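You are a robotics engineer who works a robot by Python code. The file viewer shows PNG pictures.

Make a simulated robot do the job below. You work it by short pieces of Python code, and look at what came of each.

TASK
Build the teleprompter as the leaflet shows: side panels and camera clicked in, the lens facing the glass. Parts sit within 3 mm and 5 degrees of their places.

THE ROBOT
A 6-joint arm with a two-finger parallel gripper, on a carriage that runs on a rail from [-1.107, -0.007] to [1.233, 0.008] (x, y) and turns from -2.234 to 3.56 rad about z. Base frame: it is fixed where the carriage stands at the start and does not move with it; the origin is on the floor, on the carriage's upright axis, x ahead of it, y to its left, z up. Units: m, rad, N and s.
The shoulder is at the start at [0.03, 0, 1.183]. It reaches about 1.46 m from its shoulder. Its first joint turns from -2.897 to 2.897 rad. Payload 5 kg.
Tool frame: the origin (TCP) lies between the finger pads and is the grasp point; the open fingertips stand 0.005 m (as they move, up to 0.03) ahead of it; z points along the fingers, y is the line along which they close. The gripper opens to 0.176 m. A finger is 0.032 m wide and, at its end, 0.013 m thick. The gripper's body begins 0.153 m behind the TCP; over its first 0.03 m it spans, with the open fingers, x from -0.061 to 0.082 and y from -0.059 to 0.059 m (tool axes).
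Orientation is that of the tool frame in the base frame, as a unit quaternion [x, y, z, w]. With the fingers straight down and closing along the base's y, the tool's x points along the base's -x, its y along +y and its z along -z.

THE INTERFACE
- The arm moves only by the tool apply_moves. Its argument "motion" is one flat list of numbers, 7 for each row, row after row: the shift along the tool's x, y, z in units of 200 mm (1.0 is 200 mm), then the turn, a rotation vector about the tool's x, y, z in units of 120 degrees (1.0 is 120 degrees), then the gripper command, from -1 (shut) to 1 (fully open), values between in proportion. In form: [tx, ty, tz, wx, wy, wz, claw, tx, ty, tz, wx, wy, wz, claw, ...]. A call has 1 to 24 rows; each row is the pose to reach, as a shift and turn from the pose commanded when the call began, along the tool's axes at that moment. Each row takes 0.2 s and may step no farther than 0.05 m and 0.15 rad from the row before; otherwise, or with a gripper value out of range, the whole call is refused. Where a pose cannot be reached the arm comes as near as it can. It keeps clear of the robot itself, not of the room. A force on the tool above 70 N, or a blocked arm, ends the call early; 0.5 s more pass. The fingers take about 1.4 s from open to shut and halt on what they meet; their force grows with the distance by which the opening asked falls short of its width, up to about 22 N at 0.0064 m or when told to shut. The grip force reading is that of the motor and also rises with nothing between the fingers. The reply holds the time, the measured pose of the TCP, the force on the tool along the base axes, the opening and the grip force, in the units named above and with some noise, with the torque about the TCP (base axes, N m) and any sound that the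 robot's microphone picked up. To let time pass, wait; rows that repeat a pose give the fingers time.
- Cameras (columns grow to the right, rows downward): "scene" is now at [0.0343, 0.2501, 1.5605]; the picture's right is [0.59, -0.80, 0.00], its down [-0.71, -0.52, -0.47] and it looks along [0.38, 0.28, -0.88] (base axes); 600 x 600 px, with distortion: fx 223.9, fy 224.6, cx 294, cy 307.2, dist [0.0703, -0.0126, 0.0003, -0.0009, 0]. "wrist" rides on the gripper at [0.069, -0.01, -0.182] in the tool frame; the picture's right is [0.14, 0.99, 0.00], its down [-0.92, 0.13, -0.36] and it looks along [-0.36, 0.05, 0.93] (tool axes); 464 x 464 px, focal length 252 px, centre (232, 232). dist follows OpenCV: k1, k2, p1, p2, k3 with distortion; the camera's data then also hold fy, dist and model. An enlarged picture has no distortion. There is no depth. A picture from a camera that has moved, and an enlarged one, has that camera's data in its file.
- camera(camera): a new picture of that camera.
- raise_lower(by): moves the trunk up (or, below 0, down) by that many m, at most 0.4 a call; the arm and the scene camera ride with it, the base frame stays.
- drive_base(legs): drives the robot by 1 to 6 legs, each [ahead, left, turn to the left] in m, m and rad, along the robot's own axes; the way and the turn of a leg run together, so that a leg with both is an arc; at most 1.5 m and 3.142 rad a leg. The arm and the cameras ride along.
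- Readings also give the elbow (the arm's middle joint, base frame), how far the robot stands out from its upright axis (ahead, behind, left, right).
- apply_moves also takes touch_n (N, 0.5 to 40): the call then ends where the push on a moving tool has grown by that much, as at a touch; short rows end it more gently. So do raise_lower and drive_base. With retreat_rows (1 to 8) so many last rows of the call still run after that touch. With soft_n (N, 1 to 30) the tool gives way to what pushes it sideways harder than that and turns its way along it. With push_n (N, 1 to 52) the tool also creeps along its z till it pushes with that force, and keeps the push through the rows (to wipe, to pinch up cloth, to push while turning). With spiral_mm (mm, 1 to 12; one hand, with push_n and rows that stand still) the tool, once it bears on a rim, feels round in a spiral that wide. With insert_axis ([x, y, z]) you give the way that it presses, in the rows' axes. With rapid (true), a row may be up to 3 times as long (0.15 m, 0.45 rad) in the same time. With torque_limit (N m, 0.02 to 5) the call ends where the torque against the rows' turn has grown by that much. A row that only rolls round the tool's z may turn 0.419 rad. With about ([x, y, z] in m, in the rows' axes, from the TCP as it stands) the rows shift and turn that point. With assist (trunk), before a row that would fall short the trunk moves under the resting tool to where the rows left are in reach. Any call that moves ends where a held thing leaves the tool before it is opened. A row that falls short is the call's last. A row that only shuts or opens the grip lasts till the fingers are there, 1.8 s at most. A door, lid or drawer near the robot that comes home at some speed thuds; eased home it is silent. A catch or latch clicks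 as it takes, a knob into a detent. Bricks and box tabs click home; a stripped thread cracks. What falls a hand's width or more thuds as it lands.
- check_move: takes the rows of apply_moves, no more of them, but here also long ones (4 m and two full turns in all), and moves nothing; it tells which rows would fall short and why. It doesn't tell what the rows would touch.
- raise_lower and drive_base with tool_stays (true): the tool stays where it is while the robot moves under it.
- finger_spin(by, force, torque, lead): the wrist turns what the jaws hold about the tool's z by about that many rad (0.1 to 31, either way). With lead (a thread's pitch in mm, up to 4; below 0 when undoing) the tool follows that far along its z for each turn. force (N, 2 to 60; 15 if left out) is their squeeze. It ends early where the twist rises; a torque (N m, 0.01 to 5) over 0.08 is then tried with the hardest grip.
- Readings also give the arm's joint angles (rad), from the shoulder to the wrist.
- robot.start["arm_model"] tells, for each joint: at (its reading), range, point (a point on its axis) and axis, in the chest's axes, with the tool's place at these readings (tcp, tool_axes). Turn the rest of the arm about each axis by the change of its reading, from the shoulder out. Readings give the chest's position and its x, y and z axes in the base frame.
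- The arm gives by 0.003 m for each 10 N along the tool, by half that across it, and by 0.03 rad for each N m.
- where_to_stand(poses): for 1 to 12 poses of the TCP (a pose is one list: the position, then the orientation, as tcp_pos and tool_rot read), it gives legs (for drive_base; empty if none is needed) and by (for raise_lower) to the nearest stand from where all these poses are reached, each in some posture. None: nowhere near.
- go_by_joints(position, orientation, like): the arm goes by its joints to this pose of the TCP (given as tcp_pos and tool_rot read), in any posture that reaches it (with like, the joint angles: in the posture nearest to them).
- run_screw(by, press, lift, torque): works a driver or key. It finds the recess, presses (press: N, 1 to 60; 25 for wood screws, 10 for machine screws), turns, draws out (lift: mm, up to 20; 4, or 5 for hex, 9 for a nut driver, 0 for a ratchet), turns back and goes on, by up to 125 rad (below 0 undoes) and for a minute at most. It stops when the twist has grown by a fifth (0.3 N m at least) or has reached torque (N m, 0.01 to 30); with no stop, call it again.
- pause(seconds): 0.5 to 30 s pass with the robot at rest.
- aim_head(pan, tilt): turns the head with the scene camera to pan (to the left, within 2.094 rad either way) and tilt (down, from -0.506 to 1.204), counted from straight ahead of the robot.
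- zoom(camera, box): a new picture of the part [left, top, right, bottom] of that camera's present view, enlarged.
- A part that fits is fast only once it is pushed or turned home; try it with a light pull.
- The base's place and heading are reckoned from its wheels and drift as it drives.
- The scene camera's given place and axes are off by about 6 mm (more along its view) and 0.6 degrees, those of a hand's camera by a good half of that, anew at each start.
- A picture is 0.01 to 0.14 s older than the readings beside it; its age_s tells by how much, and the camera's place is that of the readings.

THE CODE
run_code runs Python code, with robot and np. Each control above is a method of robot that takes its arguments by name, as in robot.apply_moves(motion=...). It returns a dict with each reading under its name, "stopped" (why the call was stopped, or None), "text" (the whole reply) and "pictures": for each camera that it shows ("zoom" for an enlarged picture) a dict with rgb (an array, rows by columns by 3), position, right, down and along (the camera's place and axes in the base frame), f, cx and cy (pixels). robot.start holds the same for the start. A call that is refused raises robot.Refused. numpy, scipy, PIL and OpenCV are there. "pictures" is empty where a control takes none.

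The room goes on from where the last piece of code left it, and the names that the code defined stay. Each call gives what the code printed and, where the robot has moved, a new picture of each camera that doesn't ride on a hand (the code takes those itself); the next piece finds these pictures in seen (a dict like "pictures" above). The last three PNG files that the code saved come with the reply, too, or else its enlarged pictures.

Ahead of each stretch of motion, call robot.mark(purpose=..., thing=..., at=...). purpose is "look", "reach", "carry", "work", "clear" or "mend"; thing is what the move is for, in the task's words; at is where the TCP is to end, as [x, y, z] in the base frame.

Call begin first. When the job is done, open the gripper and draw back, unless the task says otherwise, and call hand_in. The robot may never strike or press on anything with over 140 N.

Request:
begin()

```text
The code runs in /workdir/runs/start0.
t: 0.0
tcp_pos: [0.8168, 0.1525, 1.1248]
tool_rot: [0.0, 1.0, 0.0, -0.001]
force: [-0.7, 0.9, 0.4]
torque: [0.01, -0.01, -0.01]
grip_width: 0.1763
gripper_force: 0.1
joint angles: [-0.19, 0.585, 0.0, 1.62, 0.0, 0.937, 0.19]
elbow: [0.4181, 0.0724, 1.6987]
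trunk travel left (down, up): [-0.15, 0.2]
robot x, y, heading: [-0.0004, -0.0012, -0.003]
stands out: [1.464, 1.338, 0.4, 0.247]
chest position: [0.0001, -0.0009, 1.1821]
chest axes: [[1.0, 0.0, 0.0], [0.0, 1.0, 0.0], [0.0, 0.0, 1.0]]
head pan, tilt: [0.635, 1.077]
at 0 s; pictures: scene
```

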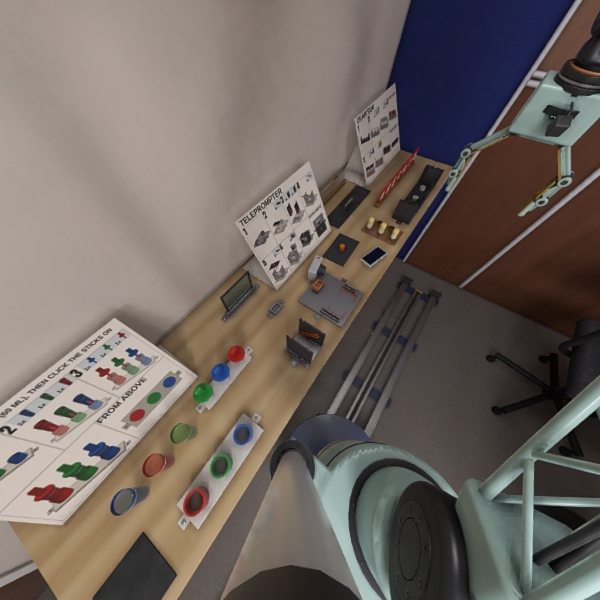

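```python
print(robot.start.keys())
print(robot.start['text'])
print(robot.start['arm_model'])
from PIL import Image
def save(p,name):
    Image.fromarray(np.asarray(p['rgb']).astype(np.uint8)).save(name)
r=robot.zoom(camera='scene',box=[230,160,360,290]); save(r['pictures']['zoom'],'a.png'); print(r['text'])
r=robot.zoom(camera='scene',box=[255,240,385,370]); save(r['pictures']['zoom'],'b.png')
r=robot.zoom(camera='scene',box=[200,250,300,350]); save(r['pictures']['zoom'],'c.png')
print({k:v for k,v in r['pictures']['zoom'].items() if k!='rgb'}, r['pictures']['zoom']['rgb'].shape)
```

```text
dict_keys(['stopped', 'text', 't', 'tcp_pos', 'tool_rot', 'force', 'torque', 'grip_width', 'gripper_force', 'joint angles', 'elbow', 'trunk travel left (down, up)', 'robot x, y, heading', 'stands out', 'chest position', 'chest axes', 'head pan, tilt', 'pictures', 'arm_model'])
t: 0.0
tcp_pos: [0.8168, 0.1525, 1.1248]
tool_rot: [0.0, 1.0, 0.0, -0.001]
force: [-0.7, 0.9, 0.4]
torque: [0.01, -0.01, -0.01]
grip_width: 0.1763
gripper_force: 0.1
joint angles: [-0.19, 0.585, 0.0, 1.62, 0.0, 0.937, 0.19]
elbow: [0.4181, 0.0724, 1.6987]
trunk travel left (down, up): [-0.15, 0.2]
robot x, y, heading: [-0.0004, -0.0012, -0.003]
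stands out: [1.464, 1.338, 0.4, 0.247]
chest position: [0.0001, -0.0009, 1.1821]
chest axes: [[1.0, 0.0, 0.0], [0.0, 1.0, 0.0], [0.0, 0.0, 1.0]]
head pan, tilt: [0.635, 1.077]
{'at': [-0.19007, 0.58451, 0.0, 1.61949, -0.00017, 0.93724, 0.19042], 'range': [[-2.86234, 2.86234], [-1.46608, 2.05949], [0.0, 0.0], [0.03491, 2.56563], [-2.86234, 2.86234], [-2.00713, 2.00713], [-3.00197, 3.00197]], 'point': [[0.03, 0.0, -0.178], [0.03, 0.0, 0.0], [0.1356, 0.0203, 0.1625], [0.4188, 0.0748, 0.517], [0.5641, 0.1028, 0.4642], [0.8174, 0.1515, 0.2749], [0.8174, 0.1515, 0.2049]], 'axis': [[0.0, 0.0, -1.0], [-0.1889, 0.982, 0.0], [0.0, 0.0, 0.0], [-0.1889, 0.982, 0.0], [0.7917, 0.1523, -0.5916], [-0.189, 0.982, -0.0001], [0.0004, 0.0, -1.0]], 'slides': [False, False, False, False, False, False, False], 'tcp': [0.8175, 0.1515, -0.0581], 'tool_axes': [[-1.0, 0.0002, -0.0004], [0.0002, 1.0, 0.0], [0.0004, 0.0, -1.0]]}
4.65 times; it has an f, cx and cy of its own
{'position': array([0.0343, 0.2501, 1.5605]), 'right': array([ 0.5936, -0.8047,  0.    ]), 'down': array([-0.7085, -0.5226, -0.4743]), 'along': array([ 0.3817,  0.2816, -0.8804]), 'f': 1352.1, 'cx': 562.0, 'cy': 342.8, 'age_s': 0.033} (600, 600, 3)
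at 0 s; pictures: a.png, b.png, c.png
```

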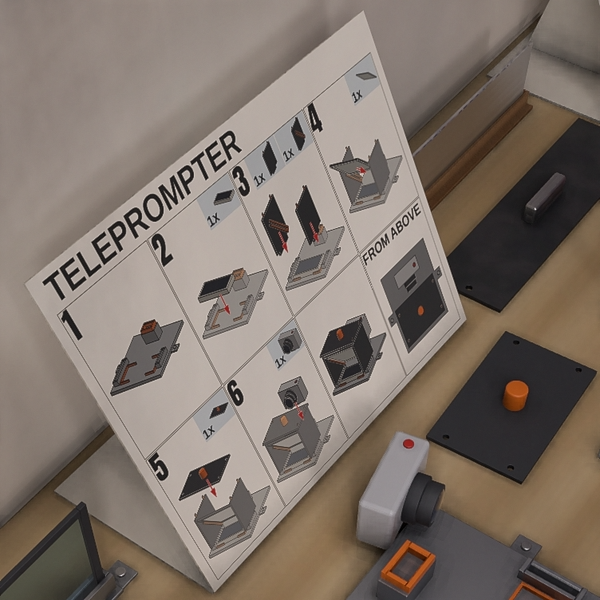

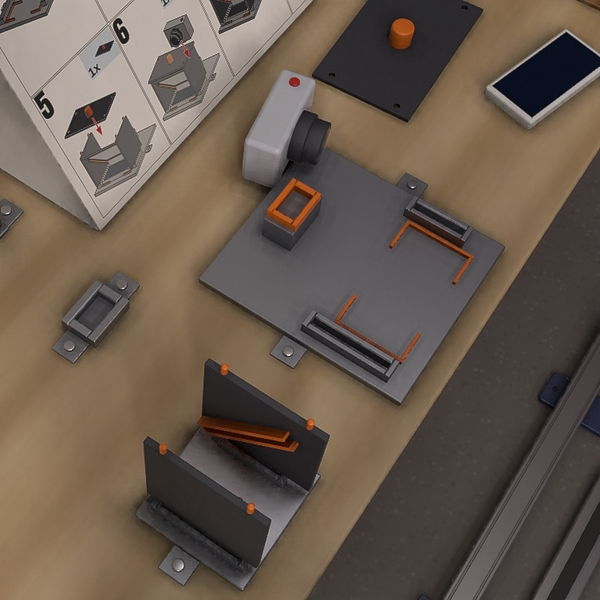

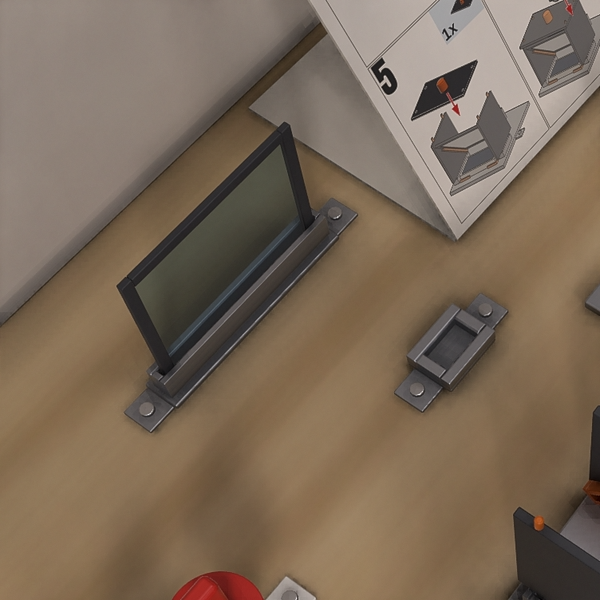

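```python
def z(box,name,cam='scene',up=None):
    r=robot.zoom(camera=cam,box=list(box)); p=r['pictures']['zoom']
    im=Image.fromarray(np.asarray(p['rgb']).astype(np.uint8))
    if up: im=im.resize((up,up),Image.LANCZOS)
    im.save(name); return p
z([240,195,305,260],'a.png',up=1000)
z([270,165,335,230],'b.png',up=1000)
z([260,215,335,290],'c.png',up=1000)
```

```text
at 0 s; pictures: a.png, b.png, c.png
```

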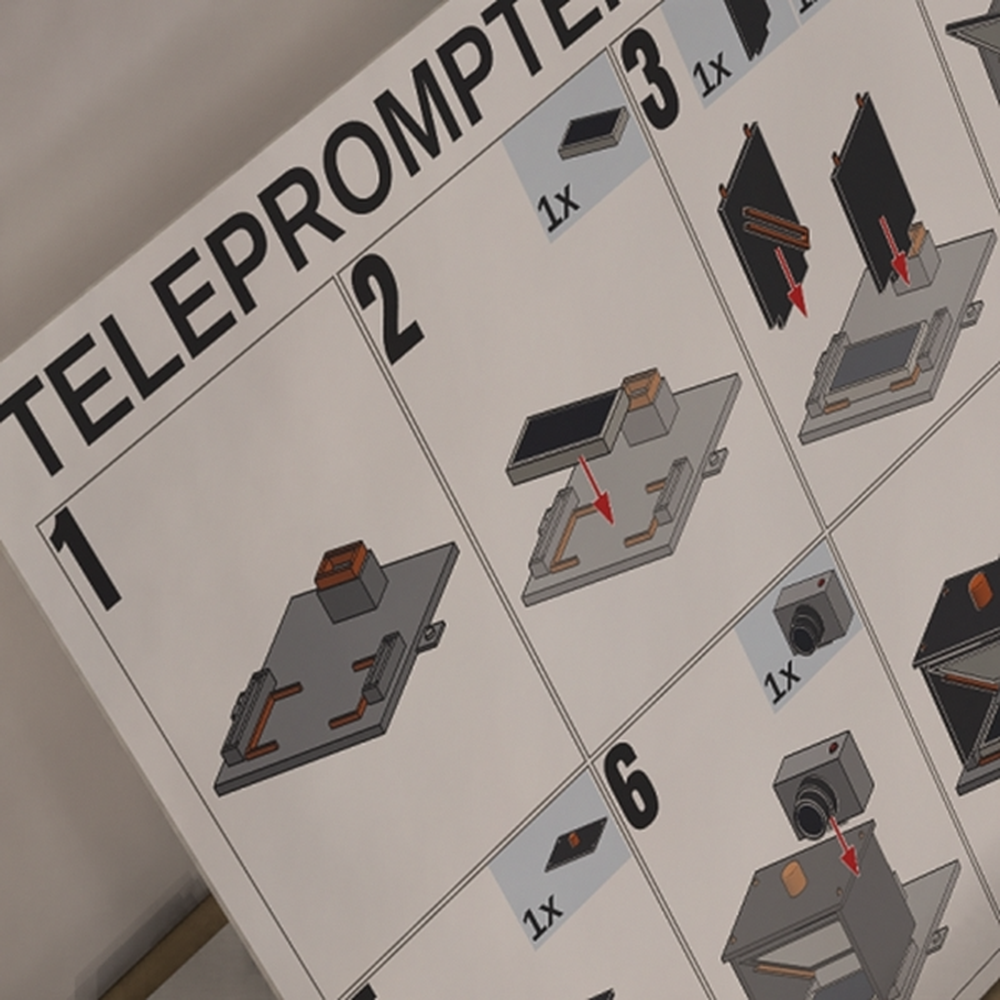

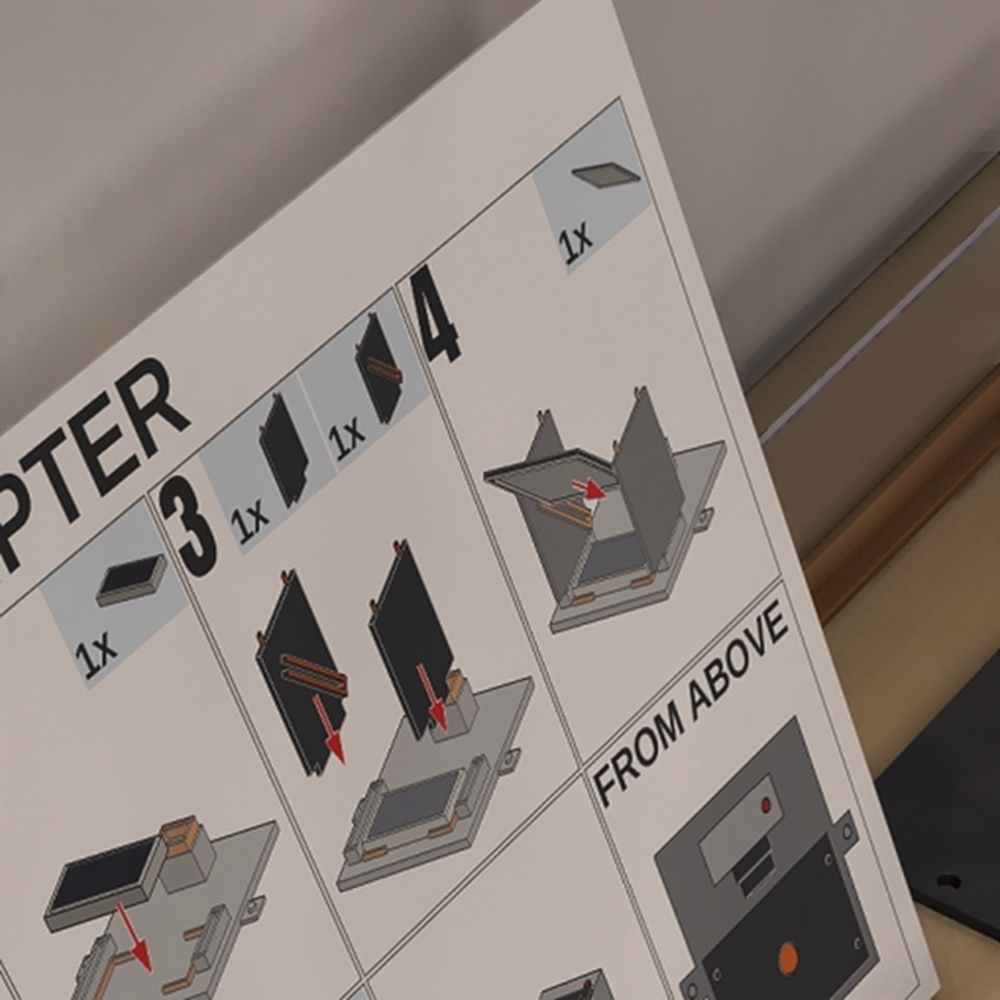

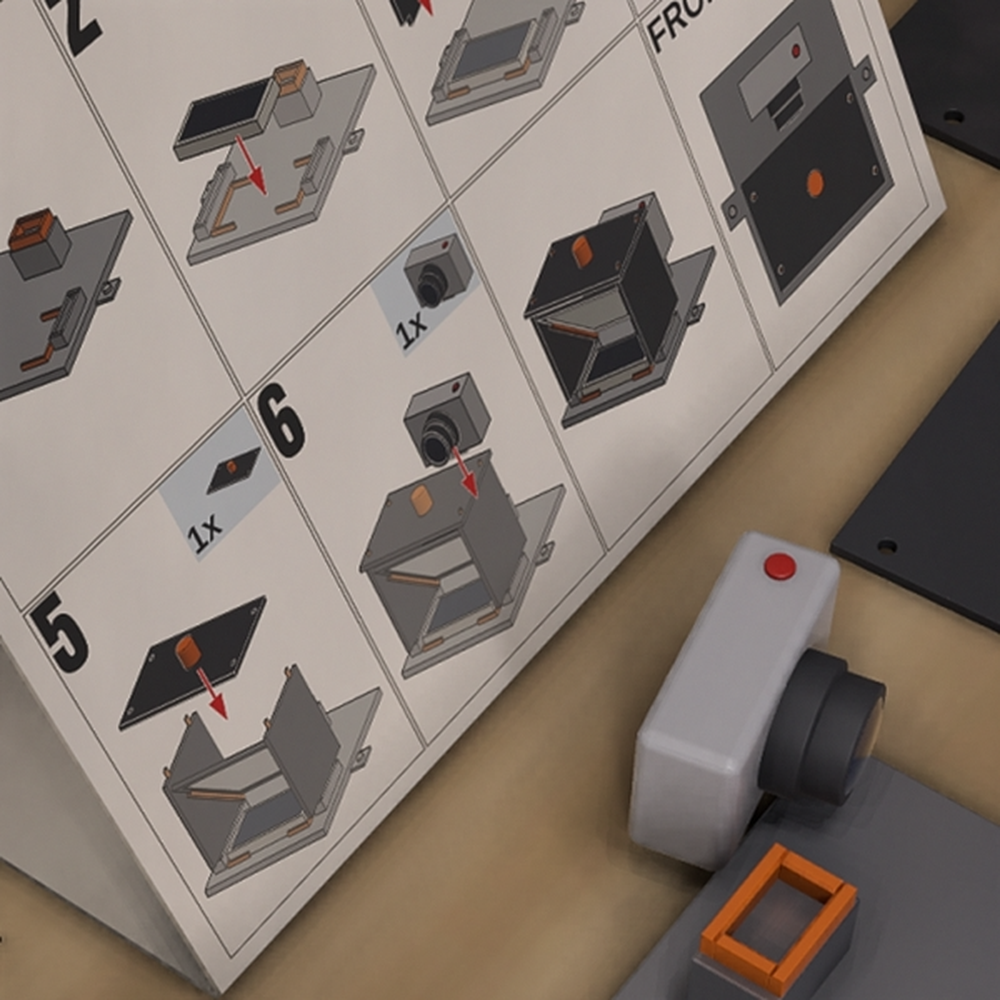

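```python
S0={}
S0['base']=z([285,250,375,340],'a.png',up=1200)
S0['rack']=z([270,300,345,375],'b.png',up=1200)
S0['lid']=z([315,215,405,305],'c.png',up=1200)
```

```text
at 0 s; pictures: a.png, b.png, c.png
```

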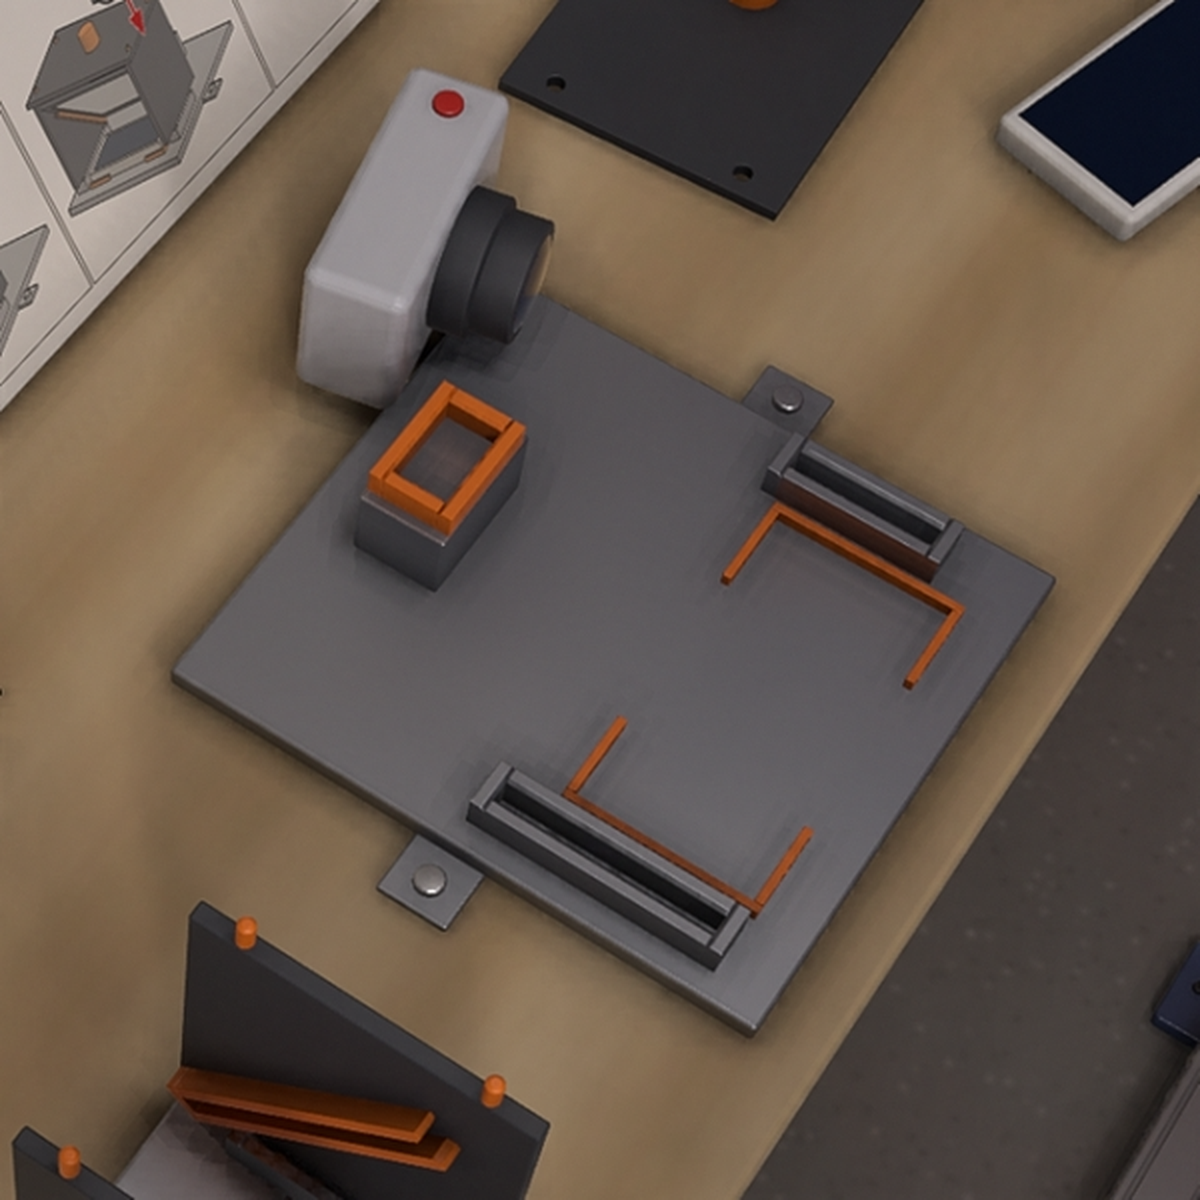

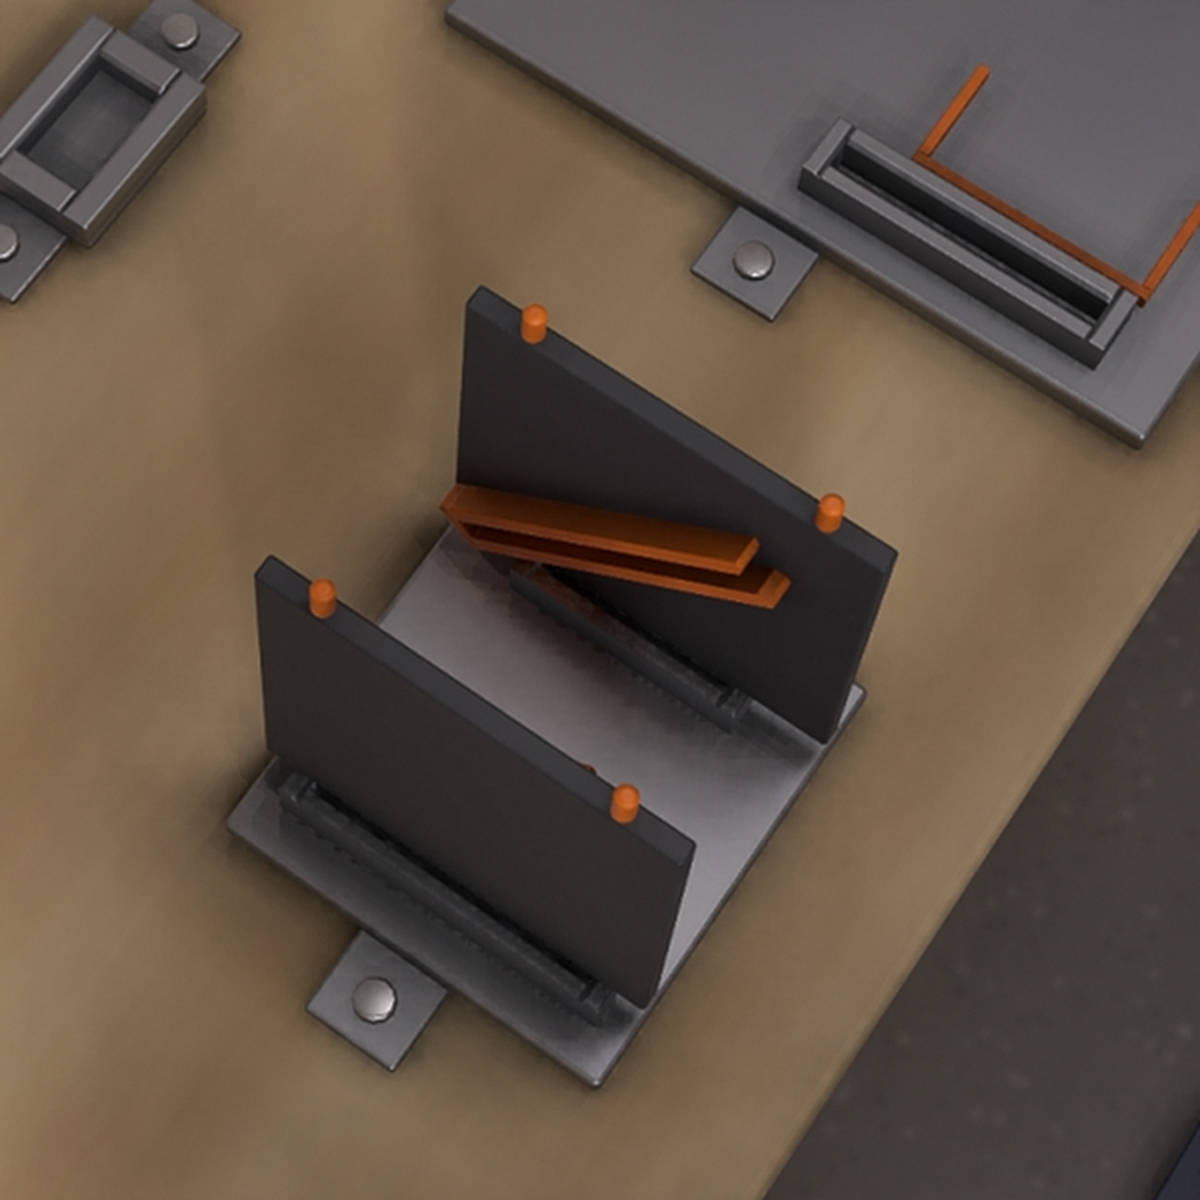

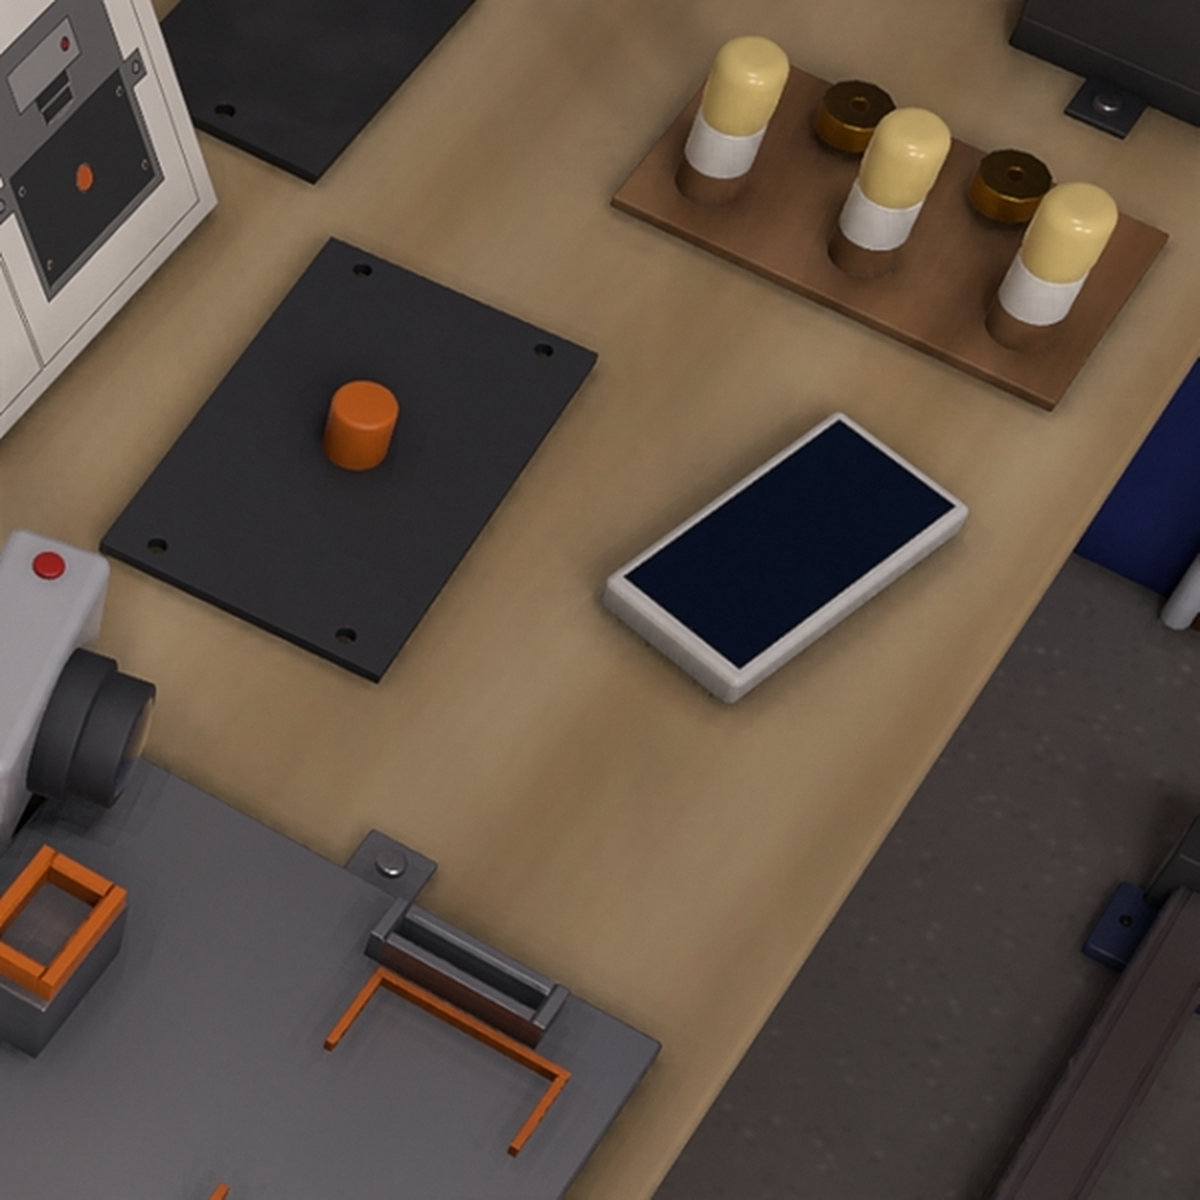

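```python
r=robot.camera(camera='wrist'); print(r['text']); p=r['pictures']['wrist']; print({k:v for k,v in p.items() if k!='rgb'})
Image.fromarray(np.asarray(p['rgb']).astype(np.uint8)).resize((928,928),Image.LANCZOS).save('a.png')
W0=p
z([320,80,480,240],'b.png',up=1000)
S0['glass']=z([205,255,295,345],'c.png',up=1200)
```

```text
taken
{'position': array([0.749 , 0.141 , 1.3072]), 'right': array([-1.384e-01,  9.903e-01,  1.000e-04]), 'down': array([0.9231, 0.1289, 0.3621]), 'along': array([ 0.3587,  0.0502, -0.9322]), 'f': 251.8, 'cx': 232.0, 'cy': 232.0, 'age_s': 0.038}
at 0 s; pictures: a.png, b.png, c.png
```

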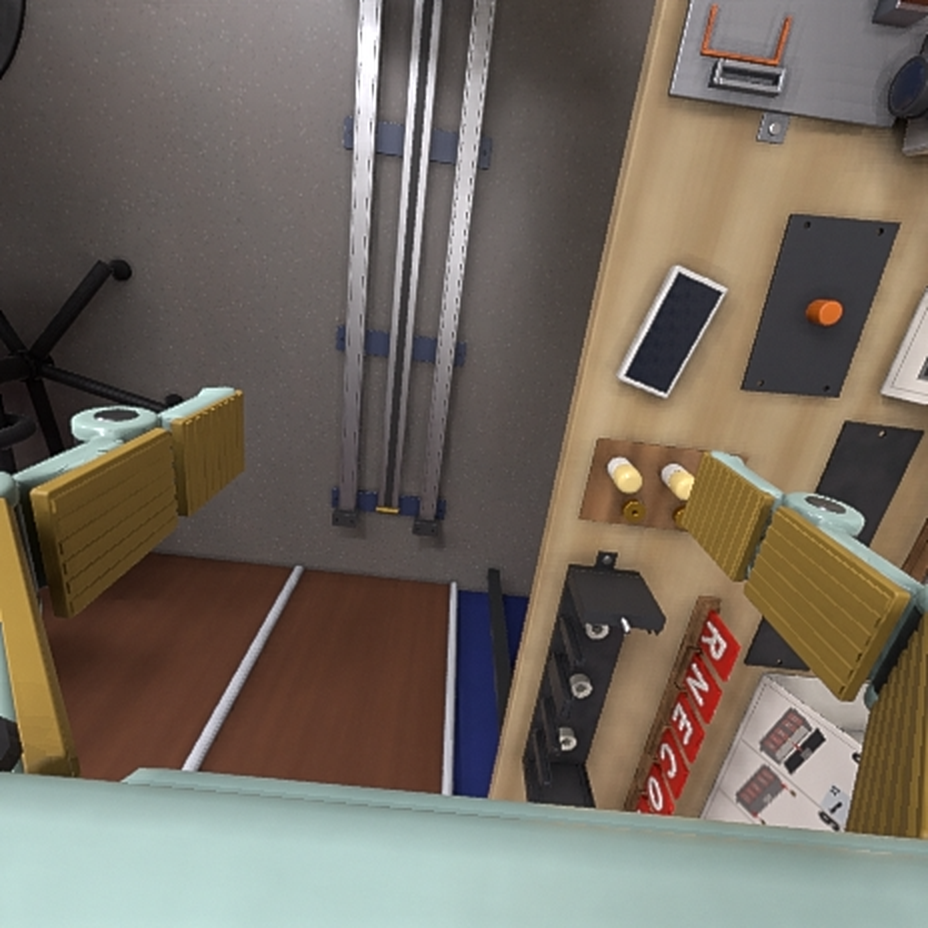

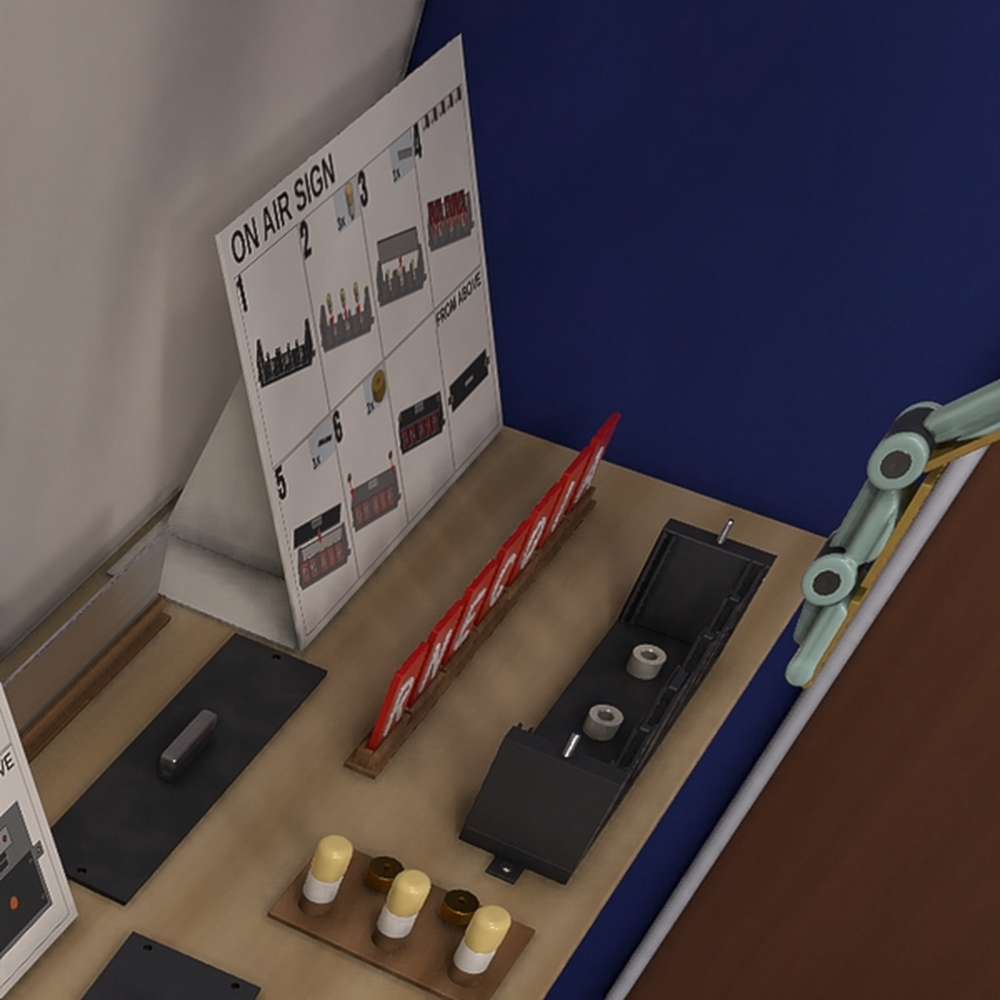

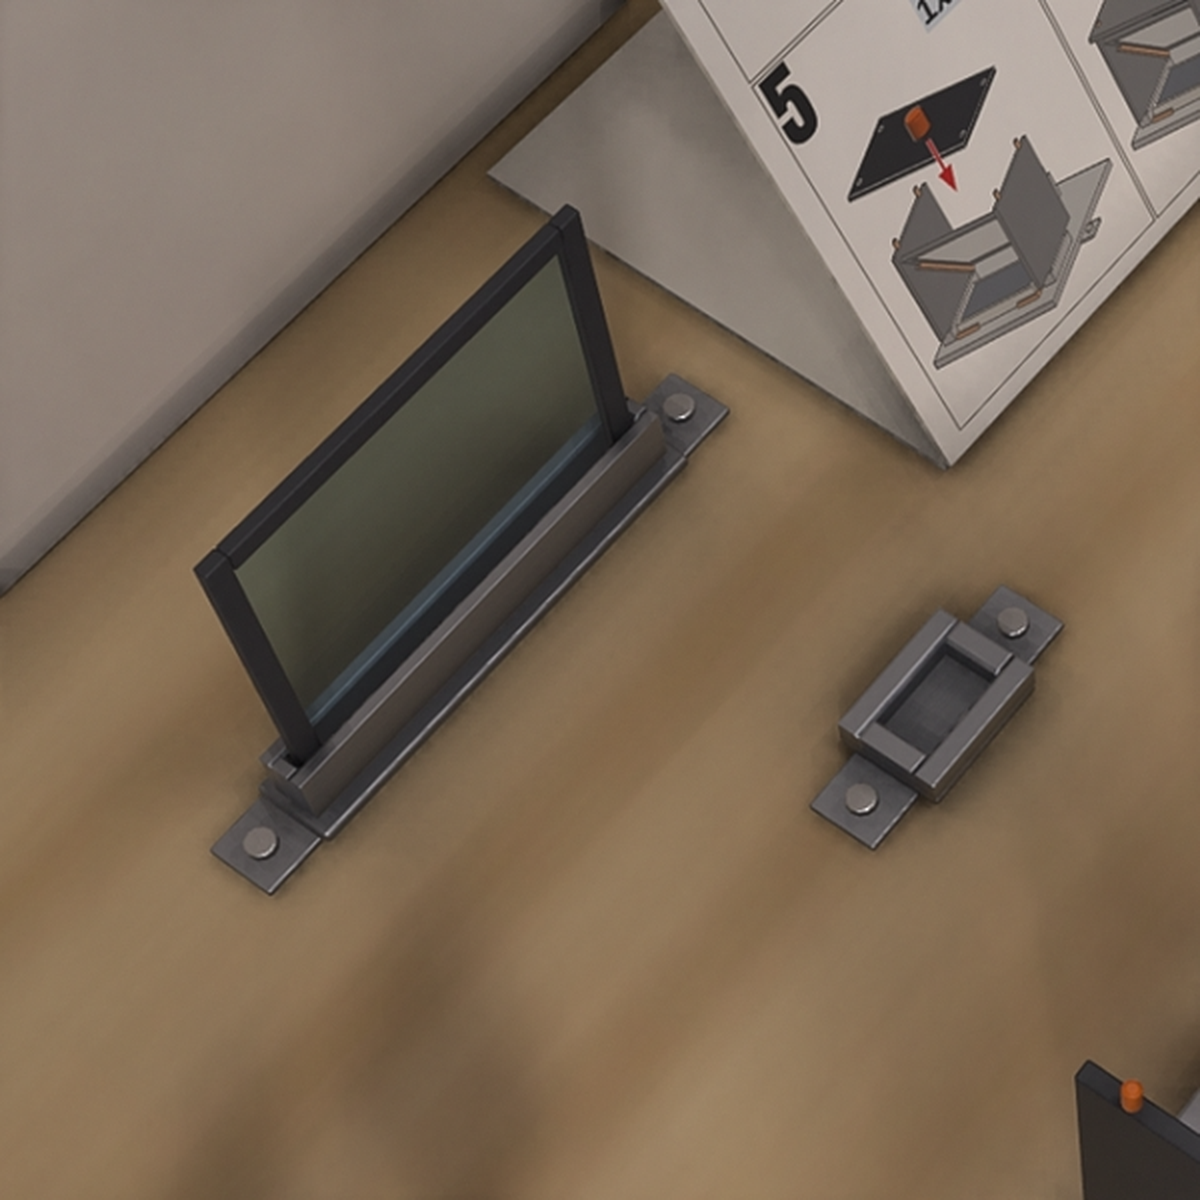

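```python
W={}
W['a']=z([295,95,465,265],'a.png',cam='wrist',up=1200)
W['b']=z([330,0,464,134],'b.png',cam='wrist',up=1200)
for k in W: print({kk:v for kk,v in W[k].items() if kk!='rgb'}, W[k]['rgb'].shape)
for k in S0: print({kk:v for kk,v in S0[k].items() if kk!='rgb'}, S0[k]['rgb'].shape)
```

```text
Traceback (most recent call last):
  File "code5", line 3, in <module>
    W['a']=z([295,95,465,265],'a.png',cam='wrist',up=1200)
           ~^^^^^^^^^^^^^^^^^^^^^^^^^^^^^^^^^^^^^^^^^^^^^^
  File "code2", line 3, in z
    r=robot.zoom(camera=cam,box=list(box)); p=r['pictures']['zoom']
Refused: 465 is not a number from 0 to 464
at 0 s; pictures: none, as the robot has not moved
```

```python
W={}
W['a']=z([300,80,464,244],'a.png',cam='wrist',up=1200)
W['b']=z([330,0,464,134],'b.png',cam='wrist',up=1200)
for k in W: print({kk:v for kk,v in W[k].items() if kk!='rgb'}, W[k]['rgb'].shape)
for k in S0: print({kk:v for kk,v in S0[k].items() if kk!='rgb'}, S0[k]['rgb'].shape)
```

```text
{'position': array([0.749 , 0.141 , 1.3072]), 'right': array([-1.384e-01,  9.903e-01,  1.000e-04]), 'down': array([0.9231, 0.1289, 0.3621]), 'along': array([ 0.3587,  0.0502, -0.9322]), 'f': 712.4, 'cx': -192.4, 'cy': 430.0, 'age_s': 0.038} (464, 464, 3)
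{'position': array([0.749 , 0.141 , 1.3072]), 'right': array([-1.384e-01,  9.903e-01,  1.000e-04]), 'down': array([0.9231, 0.1289, 0.3621]), 'along': array([ 0.3587,  0.0502, -0.9322]), 'f': 871.9, 'cx': -339.3, 'cy': 803.3, 'age_s': 0.038} (464, 464, 3)
{'position': array([0.0343, 0.2501, 1.5605]), 'right': array([ 0.5936, -0.8047,  0.    ]), 'down': array([-0.7085, -0.5226, -0.4743]), 'along': array([ 0.3817,  0.2816, -0.8804]), 'f': 1502.7, 'cx': 60.4, 'cy': 381.0, 'age_s': 0.033} (600, 600, 3)
{'position': array([0.0343, 0.2501, 1.5605]), 'right': array([ 0.5936, -0.8047,  0.    ]), 'down': array([-0.7085, -0.5226, -0.4743]), 'along': array([ 0.3817,  0.2816, -0.8804]), 'f': 1795.9, 'cx': 191.9, 'cy': 59.3, 'age_s': 0.033} (600, 600, 3)
{'position': array([0.0343, 0.2501, 1.5605]), 'right': array([ 0.5936, -0.8047,  0.    ]), 'down': array([-0.7085, -0.5226, -0.4743]), 'along': array([ 0.3817,  0.2816, -0.8804]), 'f': 1515.6, 'cx': -140.8, 'cy': 614.8, 'age_s': 0.033} (600, 600, 3)
{'position': array([0.0343, 0.2501, 1.5605]), 'right': array([ 0.5936, -0.8047,  0.    ]), 'down': array([-0.7085, -0.5226, -0.4743]), 'along': array([ 0.3817,  0.2816, -0.8804]), 'f': 1501.4, 'cx': 591.5, 'cy': 347.5, 'age_s': 0.033} (600, 600, 3)
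at 0 s; pictures: a.png, b.png
```

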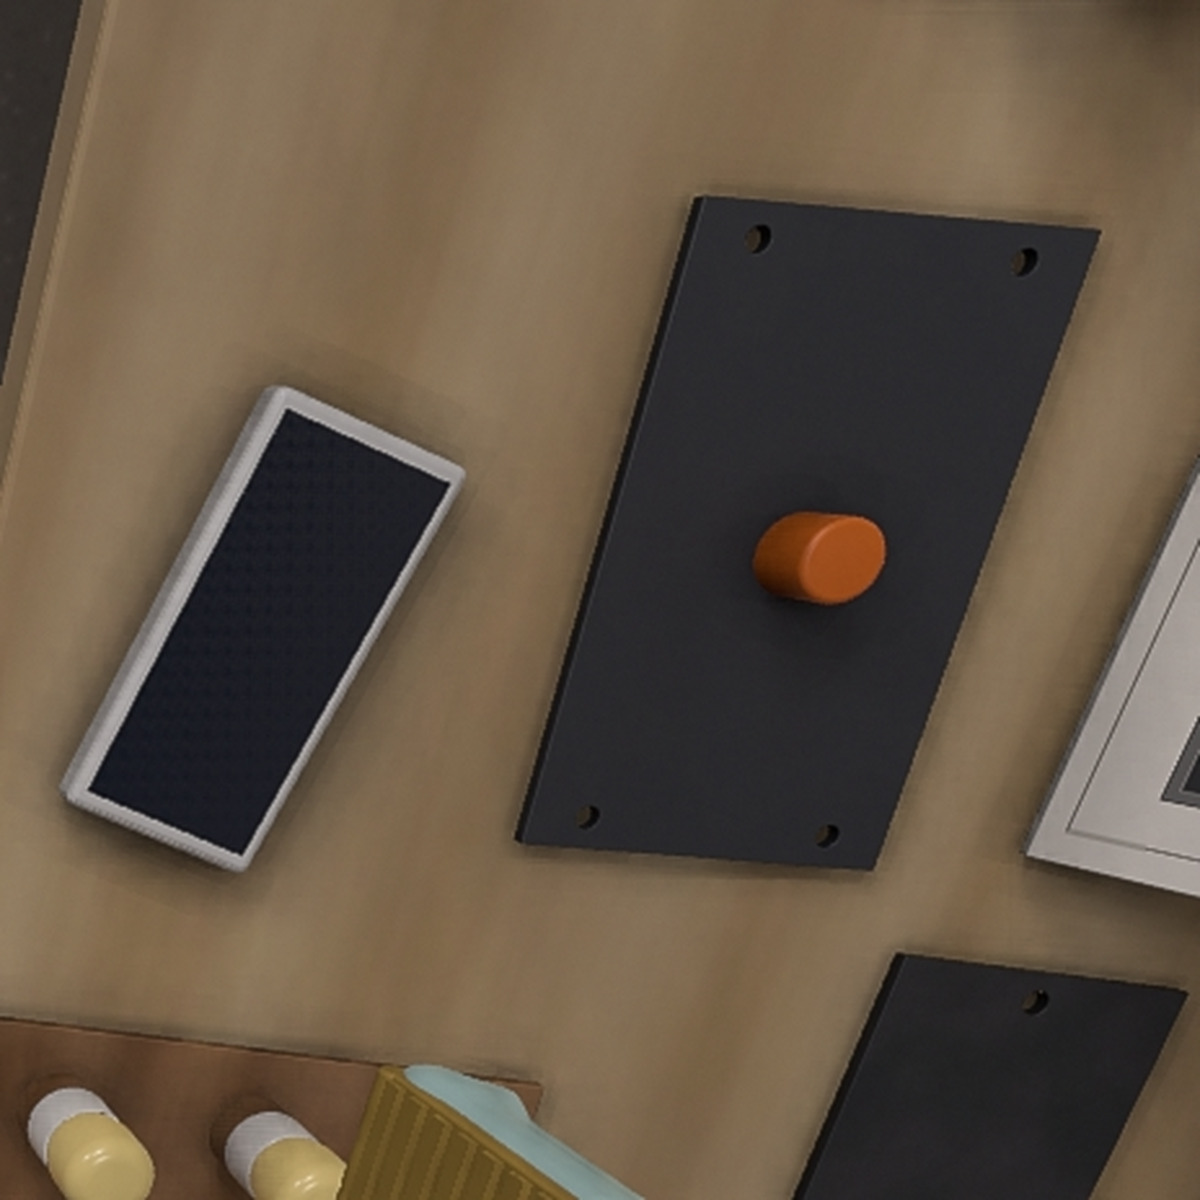

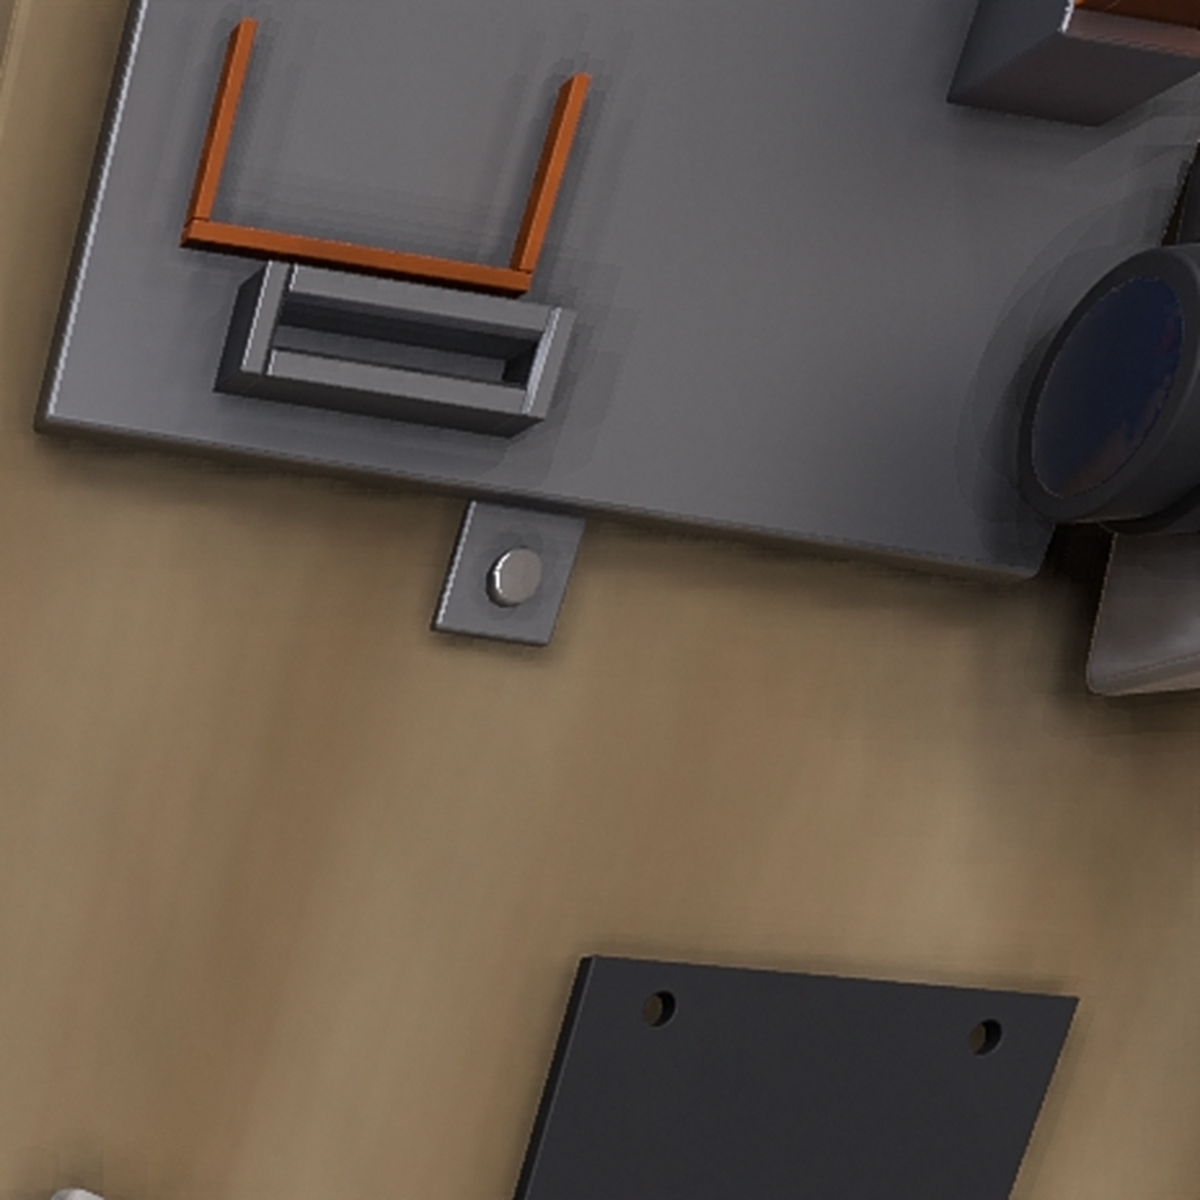

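```python
from scipy.spatial.transform import Rotation as Rot
from scipy.optimize import least_squares
import cv2
np.set_printoptions(precision=4,suppress=True,linewidth=160)
def ray(p,uv,up=1200):
    s=p['rgb'].shape[0]/up
    u,v=uv[0]*s,uv[1]*s
    d=np.array(p['along'])+np.array(p['right'])*(u-p['cx'])/p['f']+np.array(p['down'])*(v-p['cy'])/p['f']
    return np.array(p['position']),d/np.linalg.norm(d)
def tri(*rs):
    A=np.zeros((3,3));b=np.zeros(3)
    for o,d in rs:
        M=np.eye(3)-np.outer(d,d);A+=M;b+=M@o
    x=np.linalg.solve(A,b)
    return x,[round(1000*float(np.linalg.norm(np.cross(x-o,d))),1) for o,d in rs]
def onz(p,uv,zz,up=1200):
    o,d=ray(p,uv,up);return o+d*(zz-o[2])/d[2]
def proj(p,X,up=1200):
    X=np.asarray(X)-np.array(p['position']);s=up/p['rgb'].shape[0]
    zc=X@np.array(p['along'])
    return np.stack([(X@np.array(p['right'])/zc*p['f']+p['cx'])*s,(X@np.array(p['down'])/zc*p['f']+p['cy'])*s],-1)
pairs={'lidh1':('lid',(345,635),'a',(758,238)),'lidh2':('lid',(157,545),'a',(1024,261)),'lidh3':('lid',(543,350),'a',(587,816)),'lidh4':('lid',(362,270),'a',(826,835)),
'knob':('lid',(365,403),'a',(845,560)),
'ph1':('lid',(740,669),'a',(287,408)),'ph2':('lid',(623,575),'a',(450,484)),'ph3':('lid',(953,507),'a',(88,793)),'ph4':('lid',(839,420),'a',(240,855)),
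'screwR':('base',(788,398),'b',(518,576)),'baseFR':('base',(1054,578),'b',(48,417)),'brk1':('base',(726,577),'b',(581,76)),'brk2':('base',(909,682),'b',(247,20))}
for k,(a,ua,b,ub) in pairs.items():
    print(k,*tri(ray(S0[a],ua),ray(W[b],ub)))
```

```text
lidh1 [0.6674 0.4613 0.7824] [4.2, 4.2]
lidh2 [0.6629 0.5313 0.7826] [3.8, 3.8]
lidh3 [0.8192 0.4721 0.7788] [3.8, 3.8]
lidh4 [0.8148 0.5425 0.7788] [3.4, 3.4]
knob [0.7409 0.502  0.8009] [3.6, 3.6]
ph1 [0.7244 0.3498 0.7902] [4.5, 4.5]
ph2 [0.7368 0.3987 0.7895] [4.5, 4.5]
ph3 [0.8315 0.3251 0.7859] [4.4, 4.4]
ph4 [0.8431 0.373  0.7862] [4.5, 4.5]
screwR [0.5974 0.4028 0.7843] [4.2, 4.2]
baseFR [0.5858 0.303  0.7873] [5.1, 5.1]
brk1 [0.5237 0.3824 0.7928] [4.6, 4.6]
brk2 [0.5245 0.3199 0.7929] [5.1, 5.1]
at 0 s; pictures: none, as the robot has not moved
```

```python
zt=0.779
for n,k,uv,h in [('baseFL','base',(757,1028),.008),('baseBL','base',(173,672),.008),('baseFR','base',(1054,578),.008),('screwL','base',(429,879),.006),
 ('sockL a','base',(470,803),.02),('sockL b','base',(716,953),.02),('sockL c','base',(750,910),.02),('sockL d','base',(505,763),.02),
 ('sockR a','base',(766,472),.02),('sockR b','base',(930,560),.02),('sockR c','base',(962,523),.02),('sockR d','base',(799,433),.02),
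 ('ped bot','base',(434,589),.008),('ped bot2','base',(356,544),.008),
 ('rack c1','rack',(228,824),.005),('rack c2','rack',(598,1083),.005),('rack c3','rack',(866,690),.005),
 ('glass scr1','glass',(260,843),.006),('glass scr2','glass',(679,407),.006),('camh scr1','glass',(861,798),.006),('camh scr2','glass',(1012,621),.006),
 ('leaflet L','glass',(949,468),0),('leaflet back','glass',(487,175),0),('leaflet R','lid',(216,205),0),('wall','glass',(0,600),0),('wall2','glass',(620,0),0),('edge1','base',(745,1200),0),('edge2','base',(1200,490),0)]:
    print(n,onz(S0[k],uv,zt+h))
# heights assuming vertical edges
for h in [.09,.1,.11,.12]:
    print(h,[onz(S0['rack'],uv,zt+h) for uv in [(323,590),(626,795),(535,316),(832,504)]])
for h in [.08,.09,.1,.11,.12]:
    print(h,[onz(S0['glass'],uv,zt+h) for uv in [(200,570),(573,207)]])
for h in [.05,.06,.07,.08]:
    print(h,[onz(S0['base'],uv,zt+h) for uv in [(305,272),(405,302),(508,97),(415,68)]])
```

```text
baseFL [0.4072 0.3046 0.787 ]
baseBL [0.4033 0.5031 0.787 ]
baseFR [0.588 0.308 0.787]
screwL [0.3923 0.4043 0.785 ]
sockL a [0.413  0.4055 0.799 ]
sockL b [0.4142 0.3246 0.799 ]
sockL c [0.4312 0.3237 0.799 ]
sockL d [0.4298 0.4045 0.799 ]
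sockR a [0.5612 0.3954 0.799 ]
sockR b [0.563  0.3399 0.799 ]
sockR c [0.5803 0.3386 0.799 ]
sockR d [0.5796 0.3946 0.799 ]
ped bot [0.4735 0.4567 0.787 ]
ped bot2 [0.4728 0.4846 0.787 ]
rack c1 [0.2072 0.4207 0.784 ]
rack c2 [0.2091 0.322  0.784 ]
rack c3 [0.3176 0.3236 0.784 ]
glass scr1 [0.1753 0.6819 0.785 ]
glass scr2 [0.3594 0.6837 0.785 ]
camh scr1 [0.2883 0.5528 0.785 ]
camh scr2 [0.3605 0.5539 0.785 ]
leaflet L [0.3943 0.6053 0.779 ]
leaflet back [0.3934 0.797  0.779 ]
leaflet R [0.8142 0.6041 0.779 ]
wall [0.1881 0.8056 0.779 ]
wall2 [0.4748 0.8113 0.779 ]
edge1 [0.3649 0.2816 0.779 ]
edge2 [0.6492 0.2874 0.779 ]
0.09 [array([0.2387, 0.4164, 0.869 ]), array([0.2399, 0.342 , 0.869 ]), array([0.3148, 0.4172, 0.869 ]), array([0.3163, 0.343 , 0.869 ])]
0.1 [array([0.2358, 0.4139, 0.879 ]), array([0.2369, 0.3407, 0.879 ]), array([0.3108, 0.4148, 0.879 ]), array([0.3122, 0.3417, 0.879 ])]
0.11 [array([0.2328, 0.4115, 0.889 ]), array([0.2339, 0.3394, 0.889 ]), array([0.3067, 0.4123, 0.889 ]), array([0.3081, 0.3403, 0.889 ])]
0.12 [array([0.2299, 0.4091, 0.899 ]), array([0.231, 0.338, 0.899]), array([0.3027, 0.4099, 0.899 ]), array([0.304, 0.339, 0.899])]
0.08 [array([0.2111, 0.7121, 0.859 ]), array([0.3629, 0.7129, 0.859 ])]
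0.09 [array([0.2085, 0.7055, 0.869 ]), array([0.3582, 0.7063, 0.869 ])]
0.1 [array([0.206 , 0.6989, 0.879 ]), array([0.3535, 0.6997, 0.879 ])]
0.11 [array([0.2035, 0.6923, 0.889 ]), array([0.3488, 0.6931, 0.889 ])]
0.12 [array([0.201 , 0.6857, 0.899 ]), array([0.3441, 0.6865, 0.899 ])]
0.05 [array([0.5203, 0.5393, 0.829 ]), array([0.529 , 0.5086, 0.829 ]), array([0.6144, 0.527 , 0.829 ]), array([0.6069, 0.5571, 0.829 ])]
0.06 [array([0.5137, 0.5353, 0.839 ]), array([0.5222, 0.5051, 0.839 ]), array([0.6065, 0.5232, 0.839 ]), array([0.5991, 0.5529, 0.839 ])]
0.07 [array([0.5071, 0.5314, 0.849 ]), array([0.5154, 0.5016, 0.849 ]), array([0.5985, 0.5195, 0.849 ]), array([0.5912, 0.5487, 0.849 ])]
0.08 [array([0.5004, 0.5274, 0.859 ]), array([0.5087, 0.498 , 0.859 ]), array([0.5906, 0.5157, 0.859 ]), array([0.5834, 0.5445, 0.859 ])]
at 0 s; pictures: none, as the robot has not moved
```

```python
R0=Rot.from_quat([0,1,0,0])
def RY(yaw,tilt=0):  # yaw about base z, then tilt about base x (deg)
    return Rot.from_euler('x',tilt,degrees=True)*Rot.from_euler('z',yaw,degrees=True)*R0
def pose(p,R): return [float(a) for a in p]+[float(a) for a in R.as_quat()]
print(RY(0,45).as_matrix(),RY(90).as_matrix())
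poses=[pose((0.784,0.362,0.81),RY(-13)),pose((0.496,0.353,0.82),RY(0)),pose((0.228,0.372,0.88),RY(90)),pose((0.228,0.372,0.97),RY(90)),
pose((0.571,0.366,0.89),RY(90)),pose((0.267,0.683,0.89),RY(0)),pose((0.267,0.683,1.05),RY(0)),pose((0.496,0.23,0.99),RY(0,45)),pose((0.496,0.33,0.89),RY(0,45)),
pose((0.741,0.502,0.81),RY(4)),pose((0.55,0.525,0.83),RY(101)),pose((0.496,0.47,0.9),RY(90))]
r=robot.where_to_stand(poses=poses);print(r['text'])
for p in poses:
    print(p[:3],robot.where_to_stand(poses=[p])['text'])
```

```text
[[-1.      0.      0.    ]
 [ 0.      0.7071  0.7071]
 [ 0.      0.7071 -0.7071]] [[-0. -1.  0.]
 [-1.  0.  0.]
 [-0.  0. -1.]]
legs: [[-0.0677, -0.0004, 0.0]]
by: 0.1
[0.784, 0.362, 0.81] legs: []
by: 0.0
[0.496, 0.353, 0.82] legs: []
by: 0.0
[0.228, 0.372, 0.88] legs: [[-0.0677, -0.0004, 0.0]]
by: 0.0
[0.228, 0.372, 0.97] legs: [[-0.0677, -0.0004, 0.0]]
by: 0.1
[0.571, 0.366, 0.89] legs: []
by: 0.0
[0.267, 0.683, 0.89] legs: []
by: 0.0
[0.267, 0.683, 1.05] legs: []
by: 0.1
[0.496, 0.23, 0.99] legs: []
by: 0.0
[0.496, 0.33, 0.89] legs: []
by: 0.0
[0.741, 0.502, 0.81] legs: []
by: 0.0
[0.55, 0.525, 0.83] legs: []
by: 0.0
[0.496, 0.47, 0.9] legs: []
by: 0.0
at 0 s; pictures: scene
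```

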